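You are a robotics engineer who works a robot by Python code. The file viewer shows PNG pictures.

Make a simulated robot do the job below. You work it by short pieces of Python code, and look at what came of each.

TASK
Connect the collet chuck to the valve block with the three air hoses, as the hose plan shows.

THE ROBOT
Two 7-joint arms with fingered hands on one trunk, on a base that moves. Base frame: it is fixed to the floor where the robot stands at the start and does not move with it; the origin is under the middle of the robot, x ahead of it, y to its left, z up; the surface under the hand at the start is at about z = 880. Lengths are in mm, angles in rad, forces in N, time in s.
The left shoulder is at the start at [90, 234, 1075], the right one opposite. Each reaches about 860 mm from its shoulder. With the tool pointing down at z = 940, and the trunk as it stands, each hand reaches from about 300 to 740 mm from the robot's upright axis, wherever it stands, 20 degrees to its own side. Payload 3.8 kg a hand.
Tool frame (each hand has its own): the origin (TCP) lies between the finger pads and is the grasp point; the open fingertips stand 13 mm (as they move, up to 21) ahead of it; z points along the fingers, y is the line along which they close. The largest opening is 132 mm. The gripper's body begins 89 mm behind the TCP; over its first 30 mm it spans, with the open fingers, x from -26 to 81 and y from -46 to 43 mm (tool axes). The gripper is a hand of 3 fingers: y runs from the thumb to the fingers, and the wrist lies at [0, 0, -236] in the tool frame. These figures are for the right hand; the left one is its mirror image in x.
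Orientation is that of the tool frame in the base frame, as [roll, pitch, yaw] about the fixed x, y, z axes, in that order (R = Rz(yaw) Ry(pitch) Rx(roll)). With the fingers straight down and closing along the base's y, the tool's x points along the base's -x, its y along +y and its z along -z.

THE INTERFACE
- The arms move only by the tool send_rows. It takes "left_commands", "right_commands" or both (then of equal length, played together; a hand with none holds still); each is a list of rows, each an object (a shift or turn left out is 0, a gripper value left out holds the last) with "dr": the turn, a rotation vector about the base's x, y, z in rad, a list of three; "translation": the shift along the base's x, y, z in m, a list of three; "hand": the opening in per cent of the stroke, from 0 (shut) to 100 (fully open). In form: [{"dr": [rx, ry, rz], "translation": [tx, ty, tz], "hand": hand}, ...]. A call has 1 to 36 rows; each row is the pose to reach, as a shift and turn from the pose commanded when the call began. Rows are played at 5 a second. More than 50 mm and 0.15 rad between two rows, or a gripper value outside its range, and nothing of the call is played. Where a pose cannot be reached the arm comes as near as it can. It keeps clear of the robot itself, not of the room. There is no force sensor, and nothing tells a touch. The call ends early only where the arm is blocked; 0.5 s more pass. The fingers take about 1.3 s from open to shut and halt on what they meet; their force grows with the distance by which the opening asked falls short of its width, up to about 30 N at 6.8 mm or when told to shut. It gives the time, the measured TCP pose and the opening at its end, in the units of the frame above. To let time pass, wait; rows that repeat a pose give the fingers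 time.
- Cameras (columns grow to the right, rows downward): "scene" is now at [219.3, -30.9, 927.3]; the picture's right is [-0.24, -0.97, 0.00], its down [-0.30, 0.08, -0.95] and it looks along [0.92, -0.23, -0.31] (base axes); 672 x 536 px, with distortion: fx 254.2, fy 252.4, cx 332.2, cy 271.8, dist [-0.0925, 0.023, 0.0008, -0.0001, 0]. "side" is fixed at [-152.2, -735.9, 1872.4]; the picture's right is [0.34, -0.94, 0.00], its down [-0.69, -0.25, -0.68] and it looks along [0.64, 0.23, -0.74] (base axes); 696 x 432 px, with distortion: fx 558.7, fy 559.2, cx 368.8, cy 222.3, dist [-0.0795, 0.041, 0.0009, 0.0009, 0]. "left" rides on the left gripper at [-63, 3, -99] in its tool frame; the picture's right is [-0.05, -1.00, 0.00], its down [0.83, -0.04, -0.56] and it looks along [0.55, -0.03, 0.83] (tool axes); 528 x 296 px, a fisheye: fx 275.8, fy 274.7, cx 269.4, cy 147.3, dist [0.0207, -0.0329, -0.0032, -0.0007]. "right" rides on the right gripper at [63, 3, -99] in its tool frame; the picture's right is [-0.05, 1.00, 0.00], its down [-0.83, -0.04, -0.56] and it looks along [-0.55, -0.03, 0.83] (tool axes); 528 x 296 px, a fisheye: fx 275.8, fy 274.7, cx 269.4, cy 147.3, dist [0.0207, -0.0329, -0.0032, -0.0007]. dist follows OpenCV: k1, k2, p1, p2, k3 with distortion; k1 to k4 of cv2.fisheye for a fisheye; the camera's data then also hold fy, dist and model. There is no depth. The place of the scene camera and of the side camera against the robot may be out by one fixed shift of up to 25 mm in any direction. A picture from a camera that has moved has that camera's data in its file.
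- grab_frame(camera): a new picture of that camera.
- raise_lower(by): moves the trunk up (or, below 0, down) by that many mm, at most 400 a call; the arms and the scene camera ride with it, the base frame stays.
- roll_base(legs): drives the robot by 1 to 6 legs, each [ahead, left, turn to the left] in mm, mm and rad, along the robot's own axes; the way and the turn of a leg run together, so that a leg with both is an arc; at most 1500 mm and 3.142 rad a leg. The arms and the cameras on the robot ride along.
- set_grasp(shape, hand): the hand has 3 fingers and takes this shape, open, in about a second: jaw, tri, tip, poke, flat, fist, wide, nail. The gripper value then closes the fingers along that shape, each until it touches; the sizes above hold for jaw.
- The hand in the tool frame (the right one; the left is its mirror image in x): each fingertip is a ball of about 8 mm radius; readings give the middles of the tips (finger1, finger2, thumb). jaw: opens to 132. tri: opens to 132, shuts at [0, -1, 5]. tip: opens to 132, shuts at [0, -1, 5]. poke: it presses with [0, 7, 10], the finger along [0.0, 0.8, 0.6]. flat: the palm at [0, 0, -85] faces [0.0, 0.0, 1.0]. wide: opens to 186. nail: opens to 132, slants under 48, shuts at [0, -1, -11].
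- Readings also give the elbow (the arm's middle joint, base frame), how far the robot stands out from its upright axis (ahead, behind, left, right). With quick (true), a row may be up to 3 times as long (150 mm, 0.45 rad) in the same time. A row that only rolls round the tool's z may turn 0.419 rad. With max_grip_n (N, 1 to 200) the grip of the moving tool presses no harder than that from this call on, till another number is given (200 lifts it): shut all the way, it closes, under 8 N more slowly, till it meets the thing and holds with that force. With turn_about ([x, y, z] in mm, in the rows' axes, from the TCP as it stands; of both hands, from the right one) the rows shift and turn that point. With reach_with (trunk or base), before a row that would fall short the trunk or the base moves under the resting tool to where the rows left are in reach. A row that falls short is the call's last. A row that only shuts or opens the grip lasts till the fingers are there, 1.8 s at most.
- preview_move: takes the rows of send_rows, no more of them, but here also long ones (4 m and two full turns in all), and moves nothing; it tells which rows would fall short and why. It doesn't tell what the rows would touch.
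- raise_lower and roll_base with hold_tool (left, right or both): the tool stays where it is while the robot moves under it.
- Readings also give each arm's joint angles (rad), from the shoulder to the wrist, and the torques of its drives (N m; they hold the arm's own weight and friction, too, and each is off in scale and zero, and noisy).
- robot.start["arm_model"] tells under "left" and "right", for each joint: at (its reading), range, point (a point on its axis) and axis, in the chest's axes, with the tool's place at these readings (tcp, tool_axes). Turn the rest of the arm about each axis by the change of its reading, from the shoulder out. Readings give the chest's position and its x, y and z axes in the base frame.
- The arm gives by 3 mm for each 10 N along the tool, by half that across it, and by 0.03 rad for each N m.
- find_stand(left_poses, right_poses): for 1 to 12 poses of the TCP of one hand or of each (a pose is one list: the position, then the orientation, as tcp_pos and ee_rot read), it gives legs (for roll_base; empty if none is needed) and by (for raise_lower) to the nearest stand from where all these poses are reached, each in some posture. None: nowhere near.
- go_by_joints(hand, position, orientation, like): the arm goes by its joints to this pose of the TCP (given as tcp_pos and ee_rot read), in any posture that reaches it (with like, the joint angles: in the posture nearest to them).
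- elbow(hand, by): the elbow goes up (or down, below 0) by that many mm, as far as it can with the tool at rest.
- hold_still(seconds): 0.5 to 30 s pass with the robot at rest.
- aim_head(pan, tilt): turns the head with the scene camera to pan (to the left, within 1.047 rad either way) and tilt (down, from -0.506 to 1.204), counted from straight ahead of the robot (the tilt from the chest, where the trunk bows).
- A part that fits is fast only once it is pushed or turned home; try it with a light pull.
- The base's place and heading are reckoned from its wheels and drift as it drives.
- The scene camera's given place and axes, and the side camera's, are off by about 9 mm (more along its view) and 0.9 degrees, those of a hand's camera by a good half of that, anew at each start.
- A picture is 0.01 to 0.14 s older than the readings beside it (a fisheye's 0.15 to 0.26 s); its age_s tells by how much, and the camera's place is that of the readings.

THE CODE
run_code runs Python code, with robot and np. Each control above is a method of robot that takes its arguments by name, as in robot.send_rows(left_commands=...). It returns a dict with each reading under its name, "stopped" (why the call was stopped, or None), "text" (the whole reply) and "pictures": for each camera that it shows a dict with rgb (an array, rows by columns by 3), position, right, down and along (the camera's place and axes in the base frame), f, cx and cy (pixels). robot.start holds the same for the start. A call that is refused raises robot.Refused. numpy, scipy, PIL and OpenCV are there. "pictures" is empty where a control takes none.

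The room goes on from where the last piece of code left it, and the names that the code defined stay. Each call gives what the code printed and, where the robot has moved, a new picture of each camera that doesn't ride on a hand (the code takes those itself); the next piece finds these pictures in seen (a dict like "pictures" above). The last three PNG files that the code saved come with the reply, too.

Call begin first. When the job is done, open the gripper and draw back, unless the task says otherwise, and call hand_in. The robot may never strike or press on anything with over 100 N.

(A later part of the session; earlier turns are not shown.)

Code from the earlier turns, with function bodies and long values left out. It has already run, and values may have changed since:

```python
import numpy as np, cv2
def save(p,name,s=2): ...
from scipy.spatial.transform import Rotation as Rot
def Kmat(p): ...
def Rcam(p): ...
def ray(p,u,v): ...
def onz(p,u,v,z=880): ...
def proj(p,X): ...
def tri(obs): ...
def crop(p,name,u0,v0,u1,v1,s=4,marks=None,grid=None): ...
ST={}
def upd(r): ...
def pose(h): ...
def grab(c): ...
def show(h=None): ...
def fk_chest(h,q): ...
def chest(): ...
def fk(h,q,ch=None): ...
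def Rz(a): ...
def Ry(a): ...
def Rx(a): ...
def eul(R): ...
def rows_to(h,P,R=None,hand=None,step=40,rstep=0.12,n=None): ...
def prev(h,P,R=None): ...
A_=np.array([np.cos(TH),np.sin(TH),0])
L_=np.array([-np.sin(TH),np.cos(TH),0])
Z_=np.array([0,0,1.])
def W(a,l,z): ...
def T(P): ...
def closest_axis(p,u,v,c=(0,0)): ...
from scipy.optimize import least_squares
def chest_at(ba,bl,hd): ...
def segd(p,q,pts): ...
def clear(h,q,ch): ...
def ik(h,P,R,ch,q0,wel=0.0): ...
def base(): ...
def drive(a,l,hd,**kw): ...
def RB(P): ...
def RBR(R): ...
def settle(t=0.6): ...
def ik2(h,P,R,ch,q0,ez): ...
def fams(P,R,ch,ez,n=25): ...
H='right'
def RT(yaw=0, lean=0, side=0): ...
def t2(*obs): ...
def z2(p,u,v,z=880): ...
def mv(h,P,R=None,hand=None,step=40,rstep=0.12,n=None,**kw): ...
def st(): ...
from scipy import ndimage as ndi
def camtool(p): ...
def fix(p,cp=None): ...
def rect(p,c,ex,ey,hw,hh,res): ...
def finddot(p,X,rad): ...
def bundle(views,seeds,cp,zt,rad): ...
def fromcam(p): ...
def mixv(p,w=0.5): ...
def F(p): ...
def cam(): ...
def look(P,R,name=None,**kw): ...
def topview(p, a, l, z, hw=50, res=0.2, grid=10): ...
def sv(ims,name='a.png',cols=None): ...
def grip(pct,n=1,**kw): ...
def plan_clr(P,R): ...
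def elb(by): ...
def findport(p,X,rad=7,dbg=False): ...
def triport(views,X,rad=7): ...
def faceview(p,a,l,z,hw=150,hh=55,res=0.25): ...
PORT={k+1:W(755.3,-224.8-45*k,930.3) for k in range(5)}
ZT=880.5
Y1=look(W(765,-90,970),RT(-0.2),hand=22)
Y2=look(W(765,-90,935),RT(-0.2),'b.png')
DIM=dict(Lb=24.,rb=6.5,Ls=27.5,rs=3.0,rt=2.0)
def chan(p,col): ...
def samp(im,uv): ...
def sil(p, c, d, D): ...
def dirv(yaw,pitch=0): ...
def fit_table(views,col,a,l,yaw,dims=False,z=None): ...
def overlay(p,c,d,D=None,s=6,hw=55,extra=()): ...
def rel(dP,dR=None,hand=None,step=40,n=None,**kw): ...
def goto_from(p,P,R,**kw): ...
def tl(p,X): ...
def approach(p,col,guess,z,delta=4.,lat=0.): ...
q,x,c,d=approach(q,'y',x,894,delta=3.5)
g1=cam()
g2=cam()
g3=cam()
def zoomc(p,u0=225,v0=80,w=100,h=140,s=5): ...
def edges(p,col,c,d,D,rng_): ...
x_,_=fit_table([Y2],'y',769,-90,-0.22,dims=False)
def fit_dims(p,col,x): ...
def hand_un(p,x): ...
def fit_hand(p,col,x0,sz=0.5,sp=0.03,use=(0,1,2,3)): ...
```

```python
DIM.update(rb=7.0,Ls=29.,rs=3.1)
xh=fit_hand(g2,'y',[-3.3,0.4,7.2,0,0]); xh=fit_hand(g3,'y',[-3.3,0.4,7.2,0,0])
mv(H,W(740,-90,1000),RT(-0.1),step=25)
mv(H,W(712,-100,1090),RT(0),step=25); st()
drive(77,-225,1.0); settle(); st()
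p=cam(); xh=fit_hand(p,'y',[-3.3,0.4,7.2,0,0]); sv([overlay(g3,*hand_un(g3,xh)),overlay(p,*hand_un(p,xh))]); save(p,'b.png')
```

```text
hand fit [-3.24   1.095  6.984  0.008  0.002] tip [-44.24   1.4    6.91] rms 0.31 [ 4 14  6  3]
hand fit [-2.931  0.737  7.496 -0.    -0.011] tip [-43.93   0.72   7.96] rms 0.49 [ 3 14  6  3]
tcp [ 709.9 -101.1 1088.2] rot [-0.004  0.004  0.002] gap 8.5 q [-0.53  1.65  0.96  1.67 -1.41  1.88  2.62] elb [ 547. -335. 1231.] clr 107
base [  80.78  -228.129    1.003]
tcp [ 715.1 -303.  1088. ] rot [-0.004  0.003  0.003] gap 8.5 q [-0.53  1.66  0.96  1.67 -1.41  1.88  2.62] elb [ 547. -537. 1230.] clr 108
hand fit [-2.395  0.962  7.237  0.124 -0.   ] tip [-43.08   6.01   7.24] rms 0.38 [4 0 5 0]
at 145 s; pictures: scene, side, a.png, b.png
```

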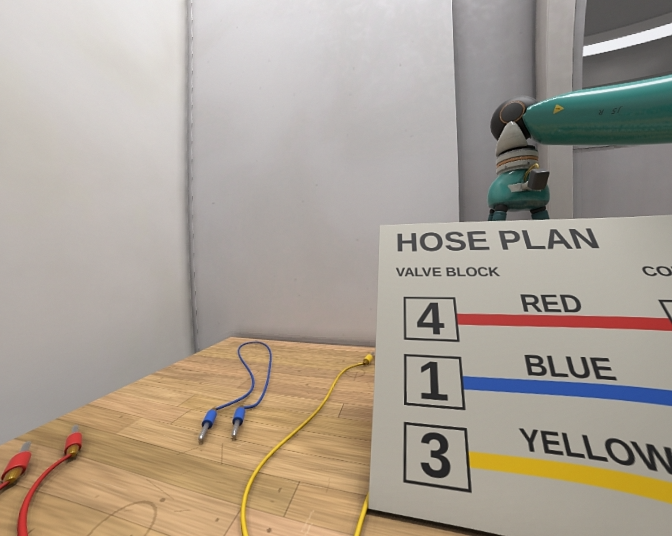

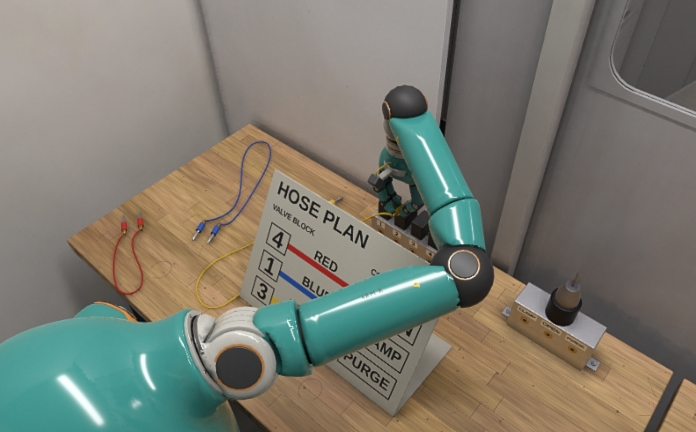

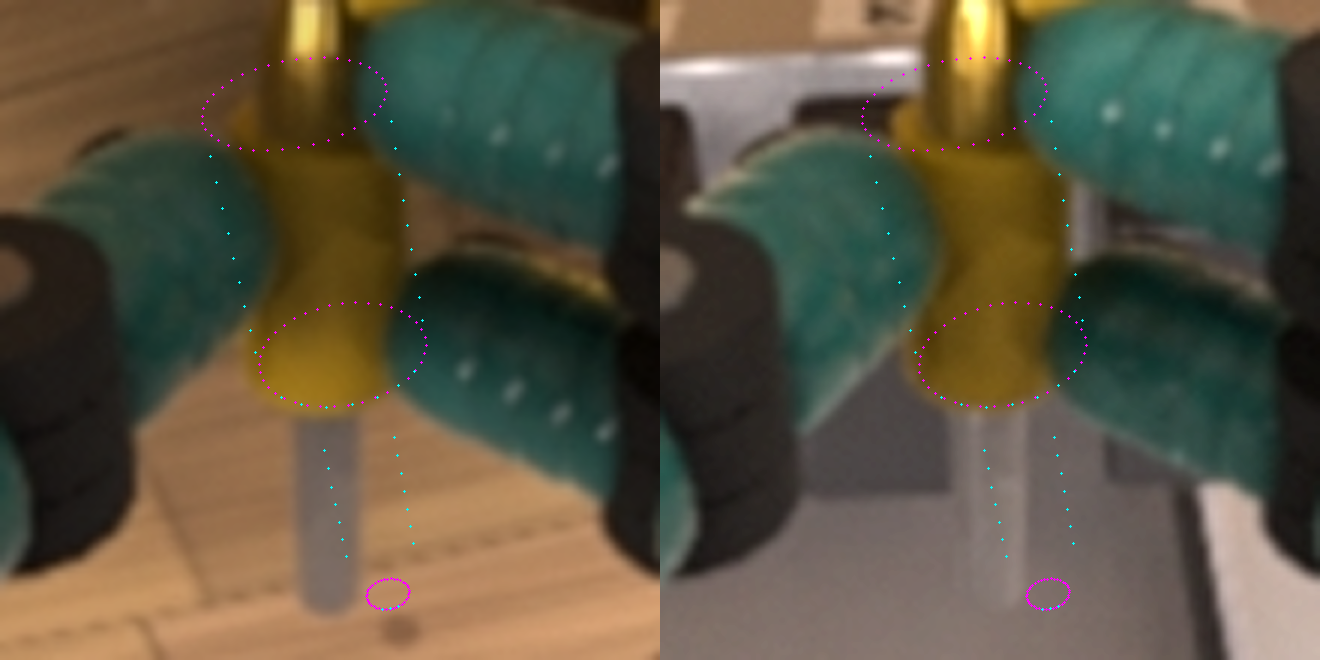

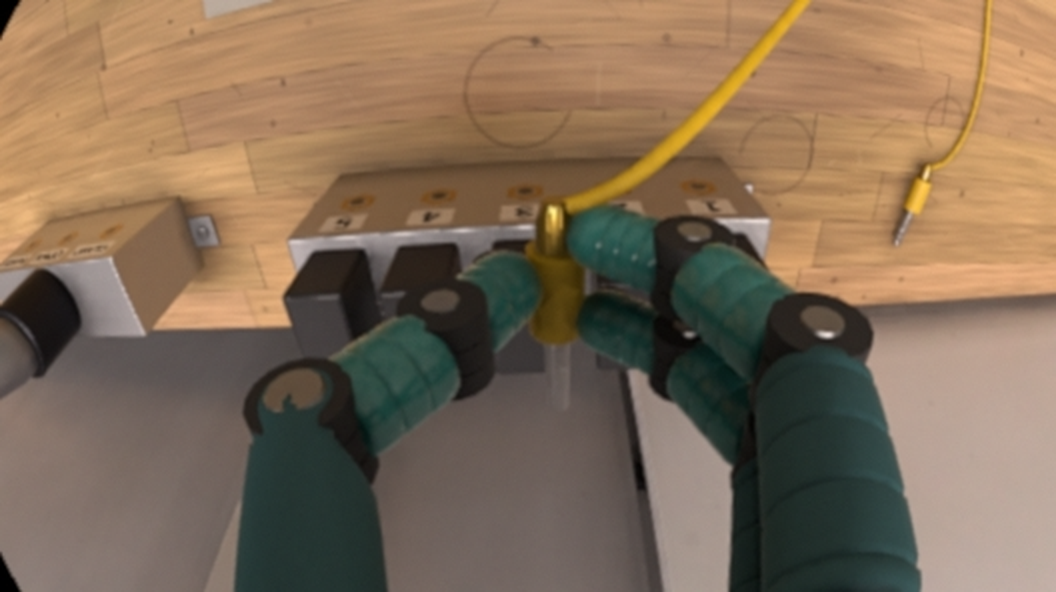

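```python
xh=np.array([-3.1,0.85,7.2,0.003,-0.003])
for i in range(4):
    r=upd(robot.elbow(hand='right',by=150)); print([(k,v) for k,v in r.items() if k not in ST or k=='stopped'][:1], r['text'].split('\n')[0]); st()
print(r['text'])
```

```text
[('stopped', None)] time_s: 146.2
tcp [ 715.2 -302.6 1088.2] rot [-0.004  0.003  0.003] gap 8.5 q [-1.1   1.72  1.36  1.65 -1.31  1.72  2.59] elb [ 537. -538. 1274.] clr 148
[('stopped', None)] time_s: 146.7
tcp [ 715.1 -302.8 1088. ] rot [-0.004  0.003  0.003] gap 8.5 q [-1.1   1.72  1.36  1.65 -1.31  1.72  2.59] elb [ 537. -538. 1274.] clr 148
[('stopped', None)] time_s: 147.2
tcp [ 715.1 -302.8 1088.1] rot [-0.004  0.003  0.003] gap 8.5 q [-1.1   1.72  1.36  1.65 -1.31  1.72  2.59] elb [ 537. -537. 1274.] clr 148
[('stopped', None)] time_s: 147.7
tcp [ 715.1 -302.8 1088.1] rot [-0.004  0.003  0.003] gap 8.5 q [-1.1   1.72  1.36  1.65 -1.31  1.72  2.59] elb [ 537. -537. 1274.] clr 148
time_s: 147.7
left_tcp_pos: [-130.9, -18.3, 336.7]
left_ee_rot: [-3.098, -0.216, -0.404]
left_finger_gap: 11.3
left_shape: jaw
left_fingertips: [[-12.0, 13.5, 4.9], [12.1, 13.7, 4.9], [-0.6, -15.3, 3.8]]
left_joint angles: [-0.086, 0.175, -0.422, 0.482, -1.639, 0.166, -0.539]
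left_joint torques: [-1.62, 1.32, 1.45, 0.74, -0.06, 0.12, -0.05]
left_elbow: [-208.5, -38.1, 861.8]
right_tcp_pos: [568.4, -529.1, 1088.1]
right_ee_rot: [-3.138, -0.003, 2.796]
right_finger_gap: 8.5
right_shape: jaw
right_fingertips: [[12.5, 11.8, 4.7], [-12.2, 12.7, 5.0], [0.2, -11.6, 2.5]]
right_joint angles: [-1.096, 1.719, 1.361, 1.649, -1.311, 1.721, 2.588]
right_joint torques: [3.0, 3.27, 6.39, -1.37, 0.06, -0.01, 0.07]
right_elbow: [321.0, -688.0, 1274.5]
right hand out of reach, approached as far as the arm can: row 1
trunk travel left (down, up): [-479.0, 2.0]
robot x, y, heading: [-2.0, -241.6, 0.654]
stands out: [332.0, 280.0, 353.0, 638.0]
chest position: [-16.1, -250.1, 1183.7]
chest axes: [[0.7852, 0.6056, -0.1293], [-0.6107, 0.7918, 0.0], [0.1024, 0.079, 0.9916]]
head pan, tilt: [-0.75, 0.051]
at 148 s; pictures: scene, side
```

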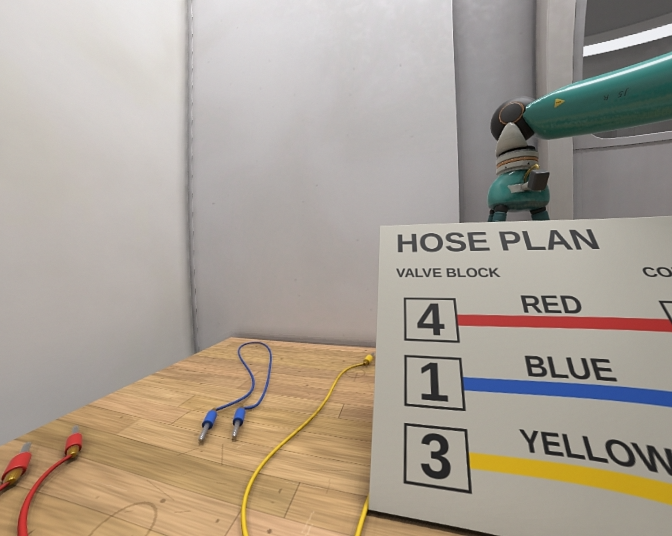

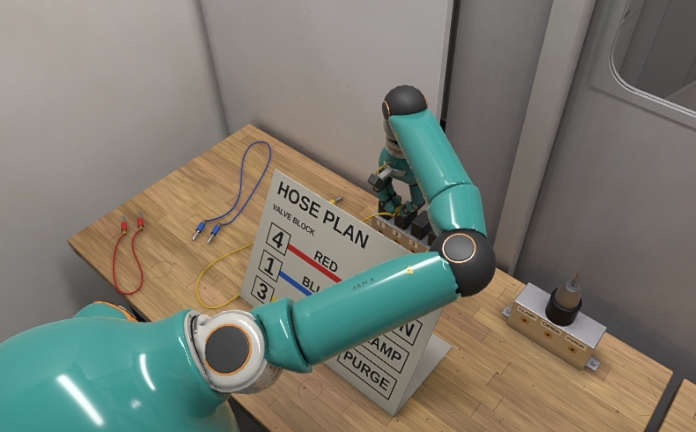

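```python
def swivel(P,R,ch,q0,zs):
    q=np.array(q0,float); out=[]
    for ez in zs:
        qq=q.copy()
        def f(q):
            p,Rq,pts,_=fk(H,q,ch); return np.r_[p-P,200*Rot.from_matrix(Rq@R.T).as_rotvec(),0.2*(pts[3][2]-ez),0.01*(q-qq)]
        s=least_squares(f,q,max_nfev=50); q=s.x
        print('   ',ez,q.round(2),T(fk(H,q,ch)[2][3]).round(),round(clear(H,q,ch)),np.linalg.norm(s.fun).round(1))
for z in(1088,1010,937):
    print(z); swivel(W(712,-315,z),RT(0),chest(),ST['right_joint angles'],[1274,1290,1310,1330,1350,1380,1400])
```

```text
1088
    1274 [-1.12  1.68  1.38  1.67 -1.32  1.72  2.58] [ 530. -547. 1274.] 147 0.0
    1290 [-1.35  1.69  1.55  1.67 -1.28  1.66  2.56] [ 526. -546. 1290.] 160 0.0
    1310 [-1.64  1.68  1.76  1.67 -1.24  1.59  2.54] [ 520. -544. 1310.] 174 0.0
    1330 [-1.9   1.66  1.95  1.68 -1.19  1.51  2.51] [ 514. -539. 1330.] 185 0.0
    1350 [-2.14  1.63  2.11  1.69 -1.13  1.44  2.48] [ 508. -533. 1350.] 194 0.0
    1380 [-2.42  1.56  2.27  1.7  -1.03  1.33  2.42] [ 500. -518. 1380.] 204 0.0
    1400 [-2.58  1.5   2.34  1.71 -0.96  1.26  2.37] [ 494. -505. 1400.] 207 0.0
1010
    1274 [-1.22  1.68  1.22  1.75 -1.34  1.45  2.58] [ 529. -550. 1274.] 119 0.0
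    1290 [-1.44  1.69  1.39  1.74 -1.3   1.4   2.56] [ 526. -545. 1290.] 126 0.0
    1310 [-1.75  1.7   1.63  1.74 -1.25  1.32  2.54] [ 524. -538. 1310.] 133 0.0
    1330 [-2.06  1.69  1.86  1.74 -1.2   1.25  2.51] [ 521. -529. 1330.] 139 0.0
    1350 [-2.33  1.66  2.06  1.75 -1.14  1.17  2.48] [ 519. -518. 1350.] 143 0.0
    1380 [-2.67  1.58  2.27  1.76 -1.03  1.05  2.41] [ 515. -496. 1380.] 146 0.0
    1400 [-2.86  1.52  2.36  1.77 -0.92  0.97  2.34] [ 512. -476. 1400.] 148 0.0
937
    1274 [-1.26  1.74  1.02  1.75 -1.35  1.2   2.58] [ 538. -536. 1274.] 81 0.0
    1290 [-1.56  1.76  1.27  1.75 -1.31  1.14  2.56] [ 538. -528. 1290.] 86 0.0
    1310 [-2.04  1.77  1.67  1.74 -1.26  1.06  2.53] [ 538. -516. 1310.] 91 0.0
    1330 [-2.51  1.75  2.06  1.75 -1.2   0.98  2.5 ] [ 538. -501. 1330.] 95 0.0
    1350 [-2.86  1.69  2.32  1.77 -1.12  0.89  2.45] [ 539. -484. 1350.] 98 0.0
    1380 [-3.22  1.57  2.52  1.78 -0.92  0.75  2.33] [ 540. -447. 1380.] 102 0.0
    1400 [-3.41  1.45  2.58  1.8  -0.68  0.63  2.16] [ 540. -408. 1400.] 104 0.0
at 148 s; pictures: none, as the robot has not moved
```

```python
q0=np.array(ST['right_joint angles'])
for q2 in np.arange(1.5,2.4,0.1):
    q=q0.copy(); q[1]=q2; ax=fk(H,q)[3]; print(round(q2,1),(ax[0]@ax[2]).round(4),end=' | ')
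print()
P,R=pose(H)
for ez in(1300,1340,1380,1420):
    q1,e=ik2(H,P,R,chest(),np.array([0.7,2.2,-0.9,1.7,-1.0,1.3,2.4]),ez)
    path=[fk(H,q0+(q1-q0)*s) for s in np.linspace(0,1,11)]
    dev=np.array([T(x[0])-T(P) for x in path])
    print(ez,q1.round(2),round(e,2),'dev',dev.min(0).round(),dev.max(0).round(),'clr',min(round(clear(H,q0+(q1-q0)*s,chest())) for s in np.linspace(0,1,11)))
```

```text
1.5 0.9319 | 1.6 0.9634 | 1.7 0.9853 | 1.8 0.9974 | 1.9 0.9995 | 2.0 0.9916 | 2.1 0.9738 | 2.2 0.9462 | 2.3 0.9092 | 
1300 [ 1.62  2.14 -1.46  1.76 -1.25  1.63  2.54] 0.0 dev [-13.  -1. -23.] [ 7. 69. 16.] clr 132
1340 [ 1.    2.19 -0.99  1.74 -1.09  1.48  2.48] 0.0 dev [-22.  -1. -31.] [ 0. 75.  2.] clr 136
1380 [ 0.58  2.3  -0.76  1.72 -0.91  1.33  2.38] 0.0 dev [-33.  -1. -44.] [-0. 82.  2.] clr 139
1420 [ 0.27  2.46 -0.67  1.71 -0.67  1.17  2.21] 0.0 dev [-51.  -1. -62.] [-0. 90.  2.] clr 141
at 148 s; pictures: none, as the robot has not moved
```

```python
mv(H,W(715,-315,1110),RT(0)); settle()
P,R=pose(H)
q1,e=ik2(H,P,R,chest(),np.array([1.6,2.14,-1.46,1.76,-1.25,1.63,2.54]),1315); print(q1)
r=upd(robot.go_by_joints(hand='right',position=list(P),orientation=eul(R),like=list(q1))); st()
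elb(90); st()
p=cam(); save(p,'b.png')
```

```text
[ 1.42   2.178 -1.25   1.727 -1.183  1.647  2.494]
Traceback (most recent call last):
  File "code39", line 5, in <module>
    r=upd(robot.go_by_joints(hand='right',position=list(P),orientation=eul(R),like=list(q1))); st()
          ~~~~~~~~~~~~~~~~~~^^^^^^^^^^^^^^^^^^^^^^^^^^^^^^^^^^^^^^^^^^^^^^^^^^^^^^^^^^^^^^^^
Refused: it found no way there; nothing moved
at 149 s; pictures: scene, side
```

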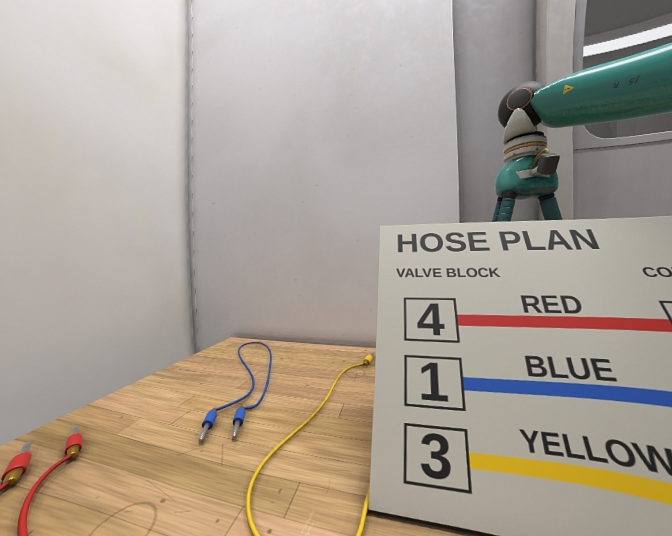

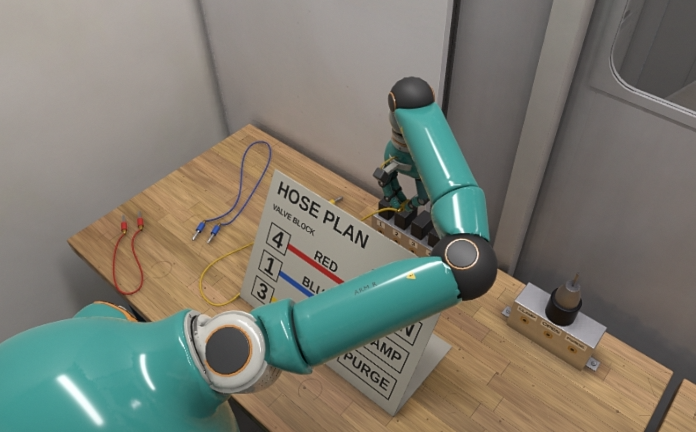

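```python
mv(H,W(712,-315,1160),RT(0),step=25); st()
mv(H,W(712,-315,1215),RT(0),step=25); st()
elb(150); st()
```

```text
tcp [ 709.8 -316.1 1160.8] rot [ 0.006 -0.005 -0.006] gap 8.5 q [-0.91  1.73  1.42  1.56 -1.33  1.97  2.59] elb [ 541. -533. 1275.] clr 149
ERR [-2.14  -0.085 25.5  ] 0.006541220542135761 []
tcp [ 714.  -314.2 1189.5] rot [ 0.006 -0.003 -0.002] gap 8.5 q [-1.06  1.78  1.62  1.48 -1.32  2.02  2.56] elb [ 542. -521. 1290.] clr 162
tcp [ 712.2 -314.9 1190.4] rot [ 0.006 -0.003 -0.002] gap 8.5 q [-1.06  1.79  1.62  1.48 -1.32  2.02  2.56] elb [ 543. -520. 1291.] clr 161
at 151 s; pictures: scene, side
```

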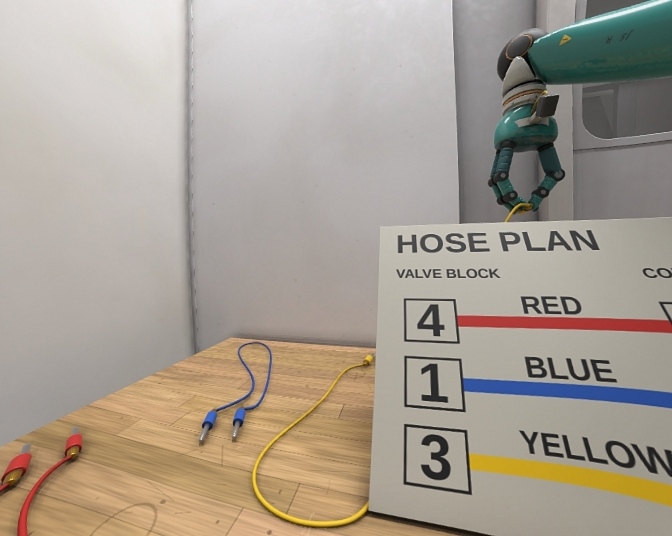

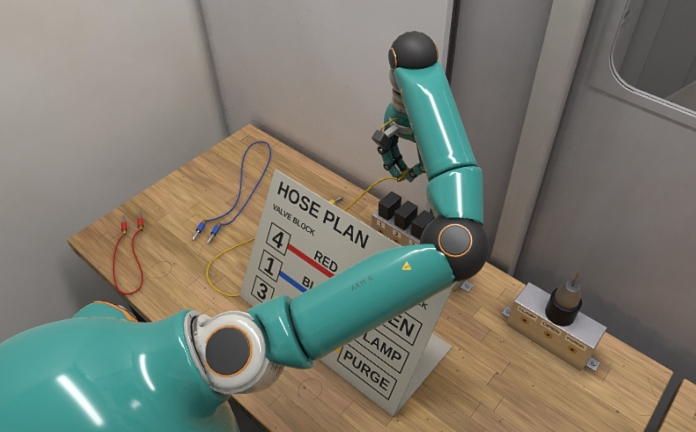

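```python
mv(H,W(715,-250,1170),RT(0),step=25); st()
mv(H,W(715,-170,1170),RT(0),step=25); st()
elb(150); st()
mv(H,W(715,-240,1170),RT(0),step=25); elb(100); st()
mv(H,W(715,-315,1160),RT(0),step=25); st(); elb(100); st()
```

```text
tcp [ 717.2 -249.3 1167.8] rot [0.001 0.001 0.   ] gap 8.5 q [-1.08  1.92  1.53  1.45 -1.28  1.9   2.64] elb [ 557. -483. 1302.] clr 165
tcp [ 713.9 -168.9 1169.4] rot [ 0.002 -0.001  0.   ] gap 8.4 q [-0.81  2.15  1.16  1.32 -1.16  1.78  2.69] elb [ 560. -416. 1331.] clr 188
tcp [ 714.1 -169.1 1169.6] rot [0.001 0.001 0.   ] gap 8.3 q [-0.19  2.56 -0.06  1.35 -0.52  1.42  2.35] elb [ 494. -367. 1427.] clr 269
tcp [ 715.5 -236.9 1170.1] rot [-0.002  0.001  0.   ] gap 8.2 q [ 0.07  2.53 -0.34  1.48 -0.56  1.4   2.26] elb [ 475. -416. 1434.] clr 276
tcp [ 712.4 -317.6 1161.1] rot [0.001 0.001 0.   ] gap 8.2 q [ 0.54  2.42 -0.68  1.6  -0.78  1.47  2.26] elb [ 471. -494. 1406.] clr 259
tcp [ 712.  -318.3 1161.9] rot [-0.004  0.003  0.   ] gap 8.2 q [ 0.35  2.54 -0.68  1.59 -0.6   1.36  2.13] elb [ 454. -461. 1435.] clr 268
at 161 s; pictures: scene, side
```

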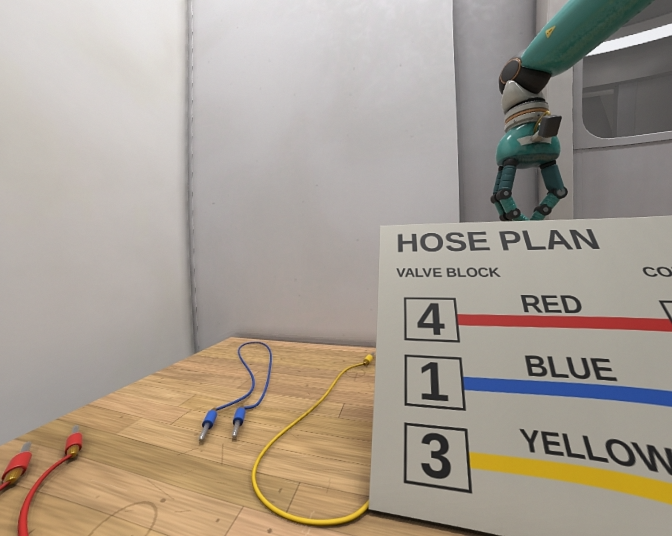

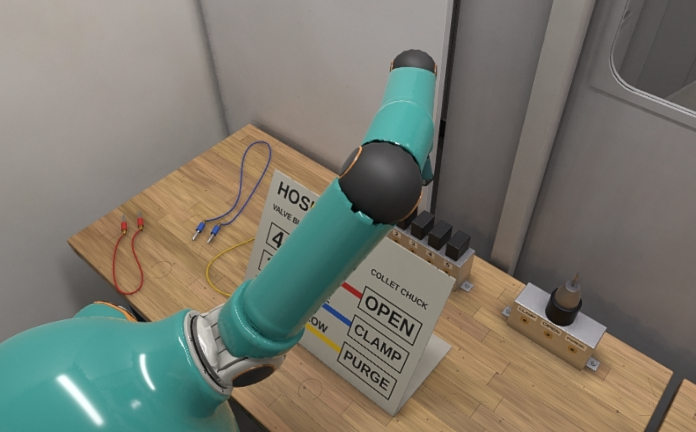

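```python
def fit_block(views,ports,rad=7,freez=False,verbose=True):
    obs=[]
    for i,p in enumerate(views):
        for k,X in ports.items():
            uv=findport(p,X,rad)
            if uv is not None: obs.append((i,k,uv))
    if not obs: print('no ports'); return None
    c=np.mean(list(ports.values()),0)
    def P(x,k): return c+Rz(x[3])@(ports[k]-c)+W(*x[:3])
    f=lambda x:np.r_[np.ravel([proj(views[i],P(x,k))[0]-uv for i,k,uv in obs])/0.7,x[2]/(5 if freez else 0.3),x[3]/0.005,x[:2]/20]
    s=least_squares(f,np.zeros(4),loss='soft_l1')
    if verbose: print('block shift',s.x.round(3),'obs',[(i,k) for i,k,_ in obs],'res',(s.fun[:-4]*0.7).round(1))
    return {k:P(s.x,k) for k in ports}
vs=[]
vs.append(look(W(708,-315,1080),RT(0),step=25)); st()
vs.append(look(W(707,-315,1020),RT(0),step=25)); st()
PB=fit_block(vs,PORT); print(T(PB[3]))
save(vs[-1],'b.png')
```

```text
tcp [ 708.9 -315.6 1079.3] rot [ 0.002 -0.005  0.   ] gap 8.2 q [ 0.5   2.4  -0.8   1.77 -0.81  1.21  2.3 ] elb [ 479. -488. 1398.] clr 199
tcp [ 708.5 -317.5 1018.1] rot [ 0.002 -0.005  0.   ] gap 8.2 q [ 0.44  2.33 -0.85  1.84 -0.88  1.05  2.34] elb [ 501. -485. 1386.] clr 150
block shift [ 0.554 -1.14  -0.039 -0.001] obs [(0, 1), (0, 2), (0, 4), (0, 5), (1, 1), (1, 5)] res [ 0.3  0.2  0.3  0.3  0.   0.3 -0.   0.3 -0.1 -0.6 -0.5 -0.3]
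[ 755.854 -315.94   930.261]
at 165 s; pictures: scene, side, b.png
```

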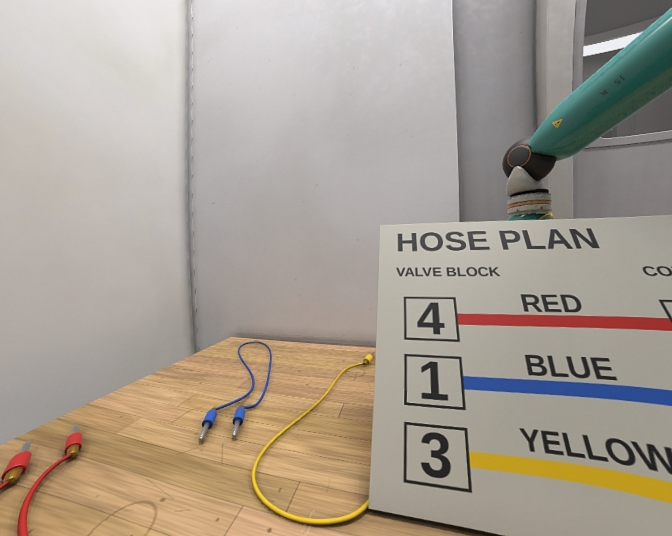

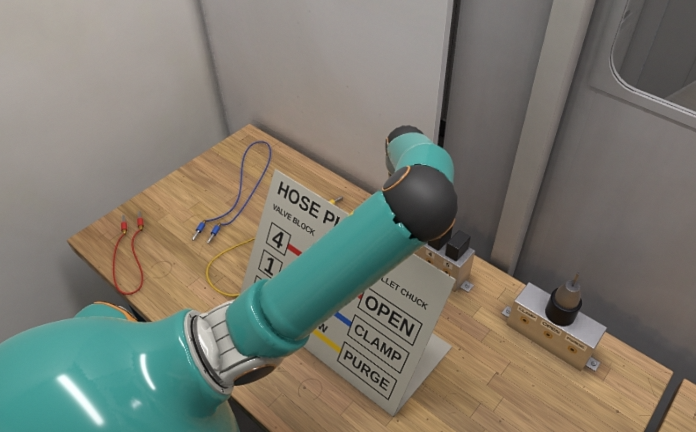

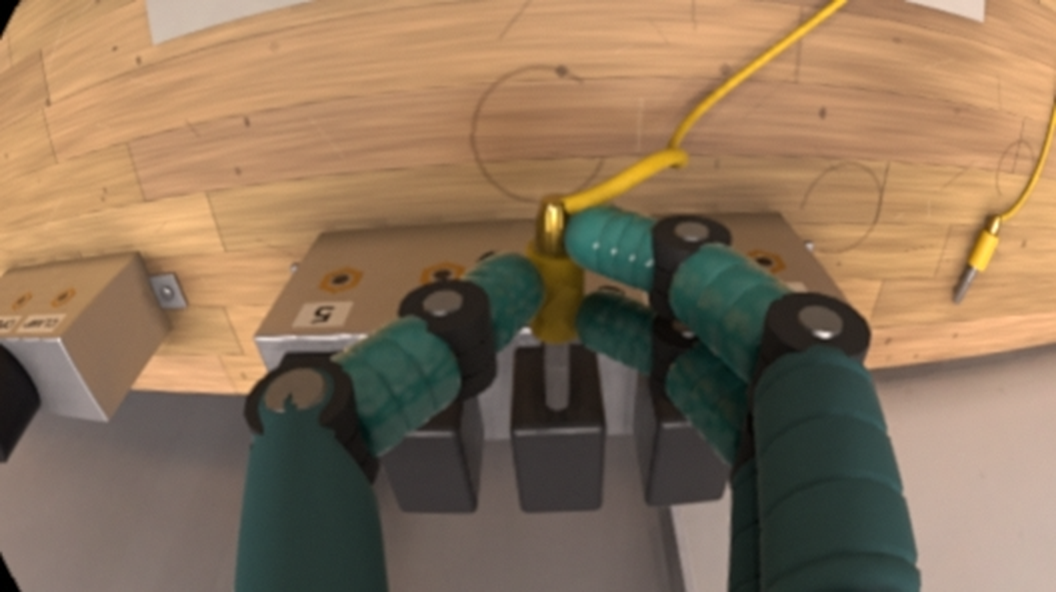

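```python
p=look(W(701,-316,985),RT(0),step=20); st(); vs.append(p)
p=look(W(700,-316.5,938),RT(0),step=20); st(); vs.append(p)
PB=fit_block(vs,PORT); PB1=fit_block([p],PB); print(T(PB[3]))
xh2=fit_hand(p,'y',xh)
c,d,_=hand_un(p,xh2); print('tip',T(c+41*d),'dir',T(d))
sv([overlay(p,c,d,extra=[PB[3]],hw=65)]); save(p,'b.png')
```

```text
tcp [ 700.9 -314.2  985.2] rot [-0.003  0.002 -0.001] gap 8.2 q [ 0.4   2.29 -0.86  1.88 -0.92  0.97  2.38] elb [ 508. -484. 1374.] clr 122
tcp [ 700.4 -316.9  939.7] rot [-0.003  0.002 -0.001] gap 8.2 q [ 0.39  2.2  -0.9   1.89 -1.02  0.9   2.44] elb [ 527. -485. 1354.] clr 93
block shift [ 0.743 -1.271 -0.036  0.001] obs [(0, 1), (0, 2), (0, 4), (0, 5), (1, 1), (1, 5), (2, 5), (3, 3)] res [ 0.2  0.3  0.1  0.4 -0.1  0.5 -0.1  0.6 -0.2 -0.5 -0.6  0.1 -0.5 -0.8  1.3 -0.1]
block shift [ 0.057 -0.772  0.     0.   ] obs [(0, 3)] res [ 0. -0.]
[ 756.043 -316.071  930.264]
hand fit [-2.21   1.276  7.473 -0.05  -0.03 ] tip [-43.14  -0.78   8.69] rms 0.52 [3 4 6 3]
tip [ 743.803 -317.404  931.595] dir [ 0.998 -0.051 -0.032]
at 168 s; pictures: scene, side, a.png, b.png
```

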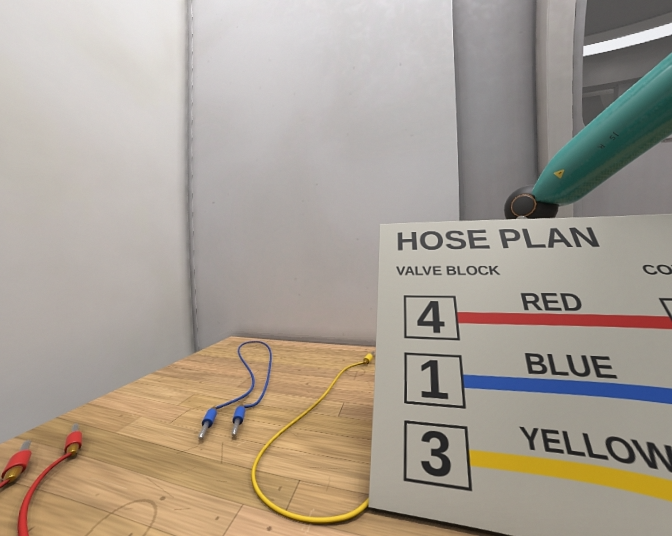

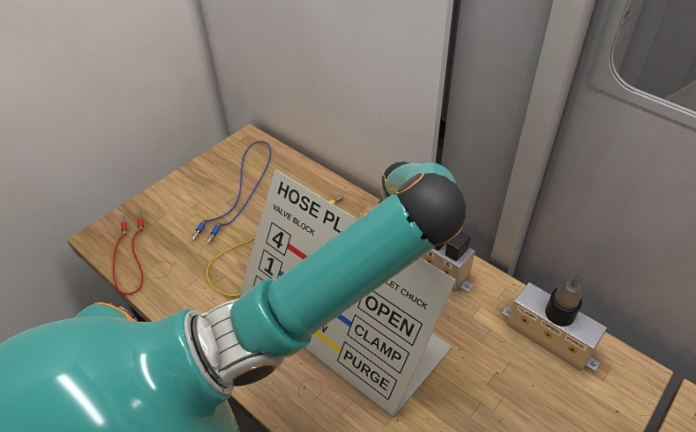

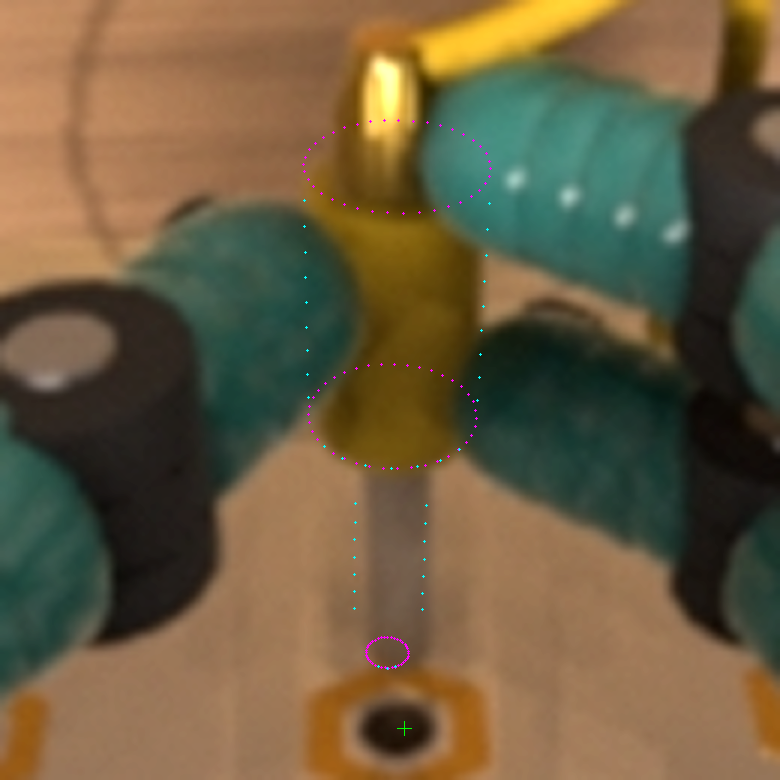

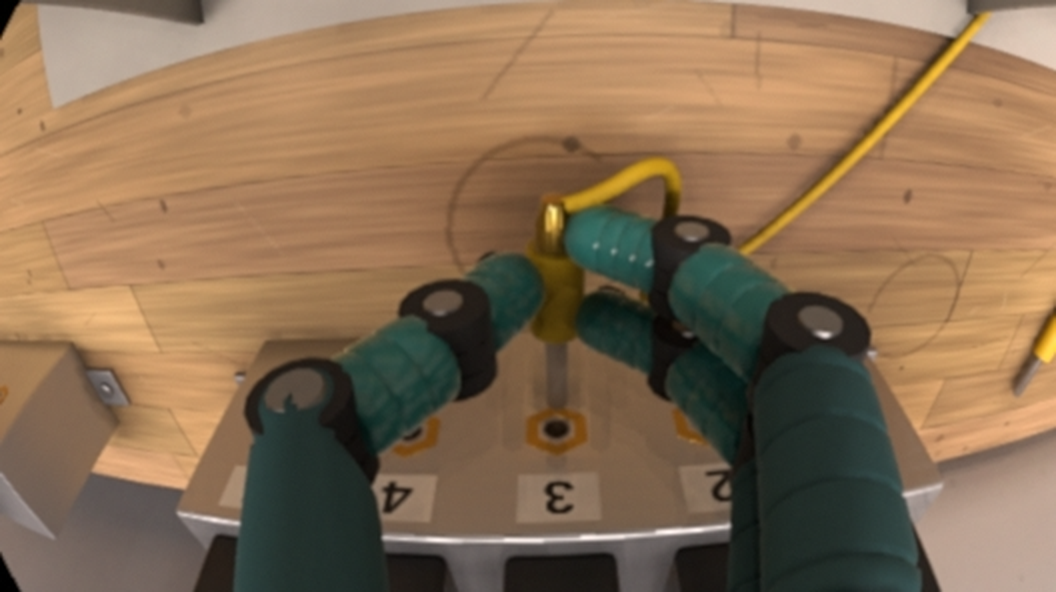

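```python
STEMMODE='rgb'
def edges(p,col,c,d,D,rng_):
    if 'ch'+col not in p or 'lg' not in p: p['ch'+col]=chan(p,col); p['lg']=[np.sqrt(ndi.gaussian_filter(p['rgb'][...,k].astype(float),0.5)+5) for k in range(3)]
    body,stem,fing=p['ch'+col]
    P,N,K=sil(p,c,d,D); uv=proj(p,P); n=proj(p,P+0.3*N)-uv; n/=np.linalg.norm(n,axis=1)[:,None]
    ts=np.arange(-rng_,rng_+.01,0.1); E=np.zeros_like(uv); w=np.zeros(len(uv))
    for i in range(len(uv)):
        L=uv[i]+ts[:,None]*n[i]
        if K[i] in(0,2) or STEMMODE=='rgb':
            g=np.sqrt(sum((samp(ch,L-0.8*n[i])-samp(ch,L+0.8*n[i]))**2 for ch in p['lg'])); th=0.6 if K[i] in(0,2) else 0.4
        else:
            g=samp(stem,L-0.8*n[i])-samp(stem,L+0.8*n[i]); th=0.02
        j=g.argmax(); m=(g>0.7*g[j]); lab,_=ndi.label(m); m=lab==lab[j]
        t=(ts[m]*(g[m]-0.7*g[j])).sum()/max((g[m]-0.7*g[j]).sum(),1e-9) if g[j]>0 else 0
        E[i]=uv[i]+t*n[i]
        w[i]=g[j]>th and 0<j<len(ts)-1 and samp(fing.astype(float),E[i][None])[0]<0.3 and 2<E[i,0]<525 and 2<E[i,1]<293
    return E,n,w,K
def fit_hand(p,col,x0,sz=0.4,sp=0.02,use=(0,1,2,3),rgs=(3.5,2.5,2),tips=None):
    x=np.array(x0,float)
    for rg in rgs:
        E,n,w,K=edges(p,col,*hand_un(p,x),rg); w=w*np.isin(K,use)
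        s=least_squares(lambda y:np.r_[w*((proj(p,sil(p,*hand_un(p,y))[0])-E)*n).sum(1)/0.5,(y[2]-x0[2])/sz,(y[4]-x0[4])/sp,(y-x)*.01,(y[3]-x0[3])/0.1],x,loss='soft_l1',f_scale=1,x_scale=[1,1,1,.03,.03]); x=s.x
    c,d,_=hand_un(p,x); tip=tl(p,c+d*(12+DIM['Ls']))
    print('hand fit',x.round(3),'tip',tip.round(2),'rms',(0.5*np.sqrt((s.fun**2).sum()/w.sum())).round(2),np.bincount(K,w).astype(int))
    return x
for pp in(g2,g3,vs[1],vs[2],p): x=fit_hand(pp,'y',xh)
sv([overlay(pp,*hand_un(pp,xh),hw=65,s=5,extra=[PB1[3]]) for pp in (g3,vs[1],p)])
```

```text
hand fit [-3.435  1.105  7.181  0.004  0.   ] tip [-44.43   1.25   7.17] rms 0.32 [ 4 14  6  3]
hand fit [-2.84   0.722  7.399 -0.001 -0.007] tip [-43.84   0.69   7.69] rms 0.5 [ 3 14  6  3]
hand fit [-1.711  0.928  7.125 -0.008 -0.007] tip [-42.71   0.6    7.39] rms 0.38 [ 3 14  5  3]
hand fit [-2.114  1.543  7.397 -0.042 -0.013] tip [-43.07  -0.16   7.93] rms 0.69 [ 3 12  6  3]
hand fit [-2.106  0.959  7.406 -0.01  -0.002] tip [-43.1    0.53   7.48] rms 0.57 [ 3 14  6  2]
at 168 s; pictures: a.png
```

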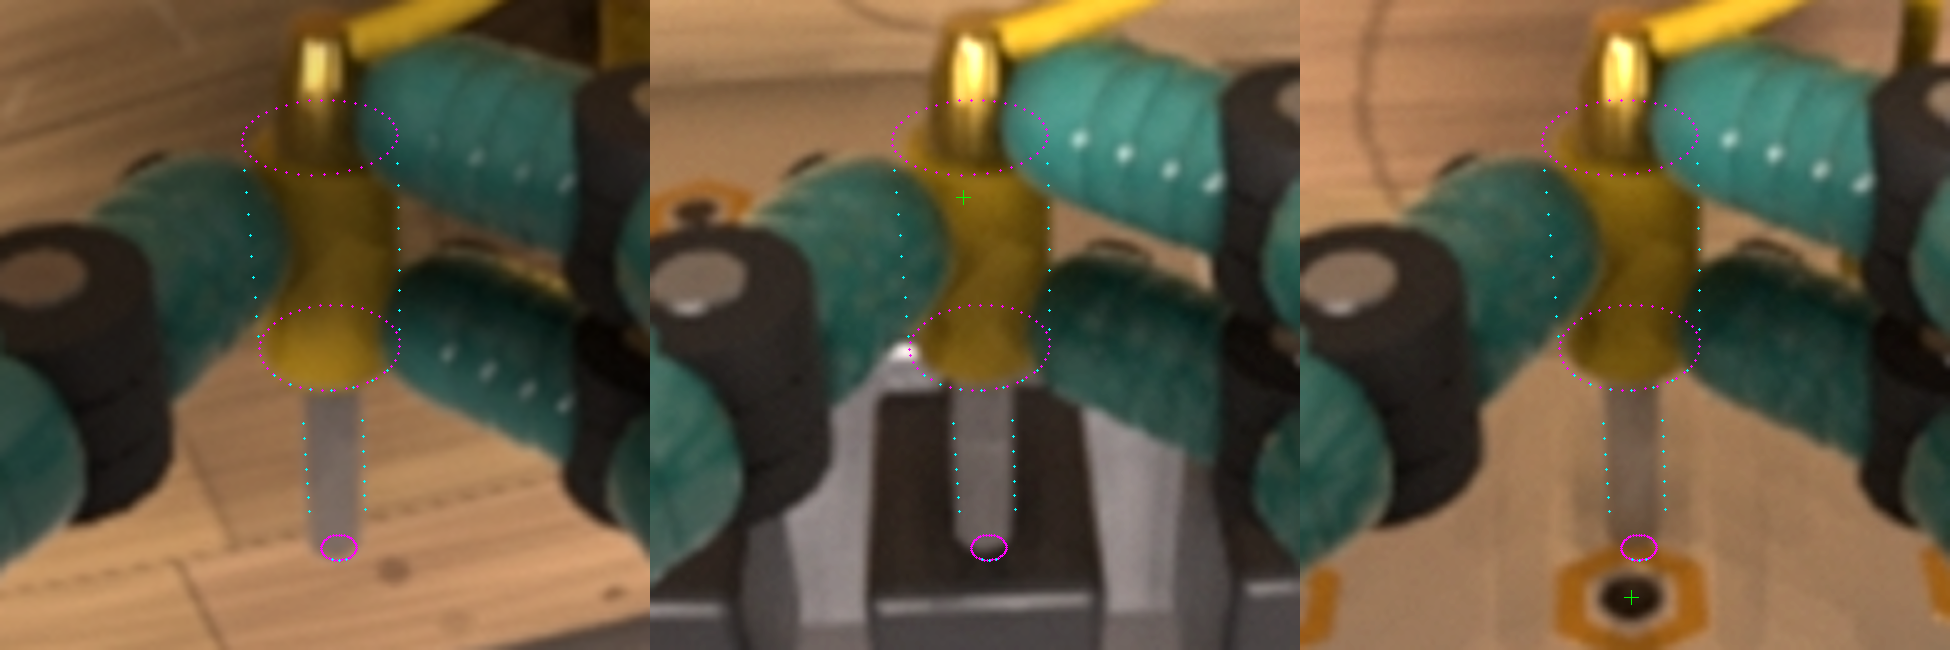

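```python
xh=np.array([-2.6,0.9,7.8,-0.008,-0.003])
def tipw(p,xh):
    c,d,_=hand_un(p,xh); return c+d*(12+DIM['Ls']),d
t,d=tipw(p,xh); print(T(t),T(d),T(PB1[3]))
rel(PB1[3]-3*A_-t,step=5); settle(0.7); p=cam(); st()
t,d=tipw(p,xh); print(T(t),T(d),T(PB1[3]))
def zport(p,X,xh=None,s=12,hw=30):
    m=proj(p,X)[0]; u0=int(m[0]-hw); v0=int(m[1]-hw-10)
    im=cv2.resize(p['rgb'][v0:v0+2*hw,u0:u0+2*hw],None,fx=s,fy=s,interpolation=cv2.INTER_CUBIC)
    im=np.clip(im*(230/np.percentile(im,99.5)),0,255).astype(np.uint8).copy()
    tp=lambda X:((proj(p,X)-[u0,v0]+.5)*s); an=np.linspace(0,2*np.pi,25)[:,None]
    for q in tp(X+3.7*(np.cos(an)*L_+np.sin(an)*Z_)): cv2.circle(im,tuple(int(k) for k in q),1,(0,255,0),-1)
    if xh is not None:
        t,d=tipw(p,xh)
        for q in tp(t+2.0*(np.cos(an)*L_+np.sin(an)*Z_)): cv2.circle(im,tuple(int(k) for k in q),1,(255,0,255),-1)
    return im
sv([zport(p,PB1[3],xh)])
```

```text
[ 744.264 -316.048  932.362] [ 1.    -0.009 -0.006] [ 756.099 -316.843  930.264]
tcp [ 708.6 -316.4  937.8] rot [-0.003  0.002 -0.001] gap 8.2 q [ 0.39  2.18 -0.9   1.86 -1.03  0.91  2.43] elb [ 533. -487. 1347.] clr 95
[ 752.864 -315.764  930.042] [ 1.    -0.009 -0.005] [ 756.099 -316.843  930.264]
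at 169 s; pictures: scene, side, a.png
```

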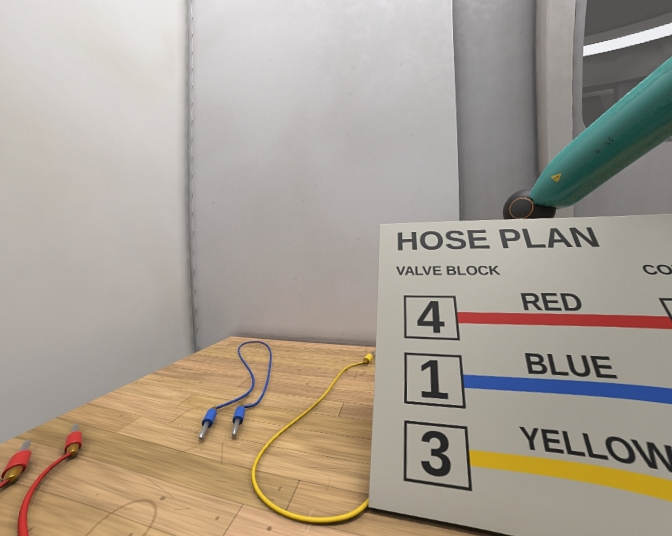

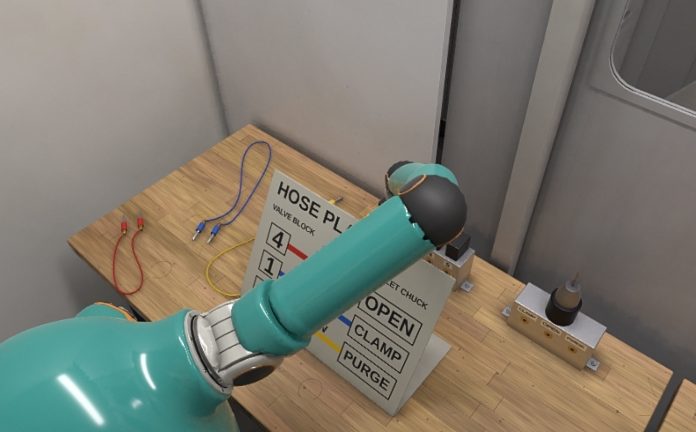

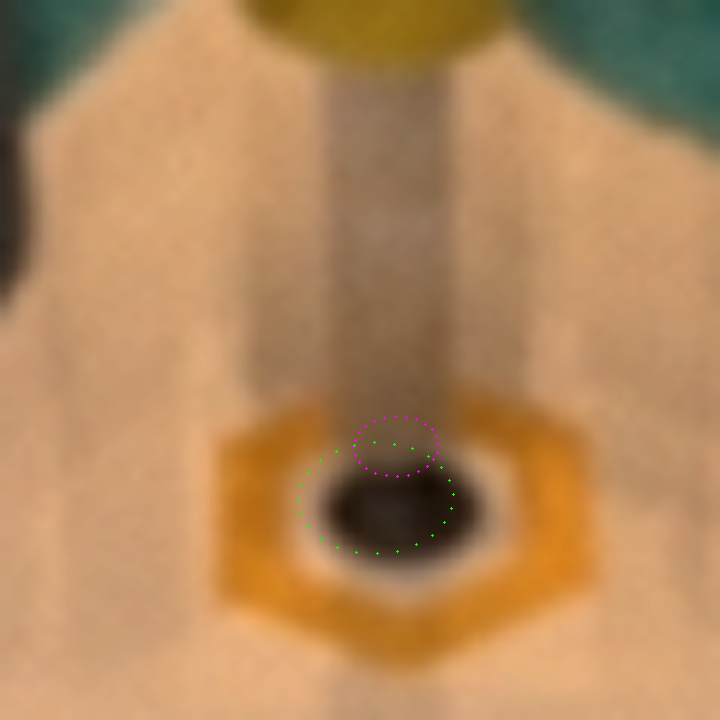

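```python
rel(0.6*L_+0.7*Z_); settle(0.5); pa=cam(); st()
rel(5*A_,step=2); settle(0.6); pb=cam(); st(); print(ST['right_joint torques'])
rel(5*A_,step=2); settle(0.6); pc=cam(); st(); print(ST['right_joint torques'])
sv([zoomc(pp,235,90,85,145,6) for pp in(pa,pb,pc)])
```

```text
tcp [ 708.6 -316.4  937.9] rot [-0.003  0.002 -0.001] gap 8.2 q [ 0.39  2.18 -0.9   1.86 -1.03  0.91  2.43] elb [ 533. -487. 1347.] clr 95
tcp [ 713.9 -316.5  938.5] rot [-0.003  0.001 -0.001] gap 8.0 q [ 0.39  2.17 -0.89  1.83 -1.03  0.92  2.42] elb [ 532. -486. 1338.] clr 99
[3.9, 12.11, 4.4, -2.29, 0.11, -0.01, 0.09]
tcp [ 719.3 -317.   937.3] rot [-0.002  0.003 -0.001] gap 8.0 q [ 0.39  2.15 -0.88  1.81 -1.03  0.94  2.41] elb [ 534. -481. 1339.] clr 101
[3.81, 13.07, 4.15, -3.5, -0.3, -0.19, 0.11]
at 173 s; pictures: scene, side, a.png
```

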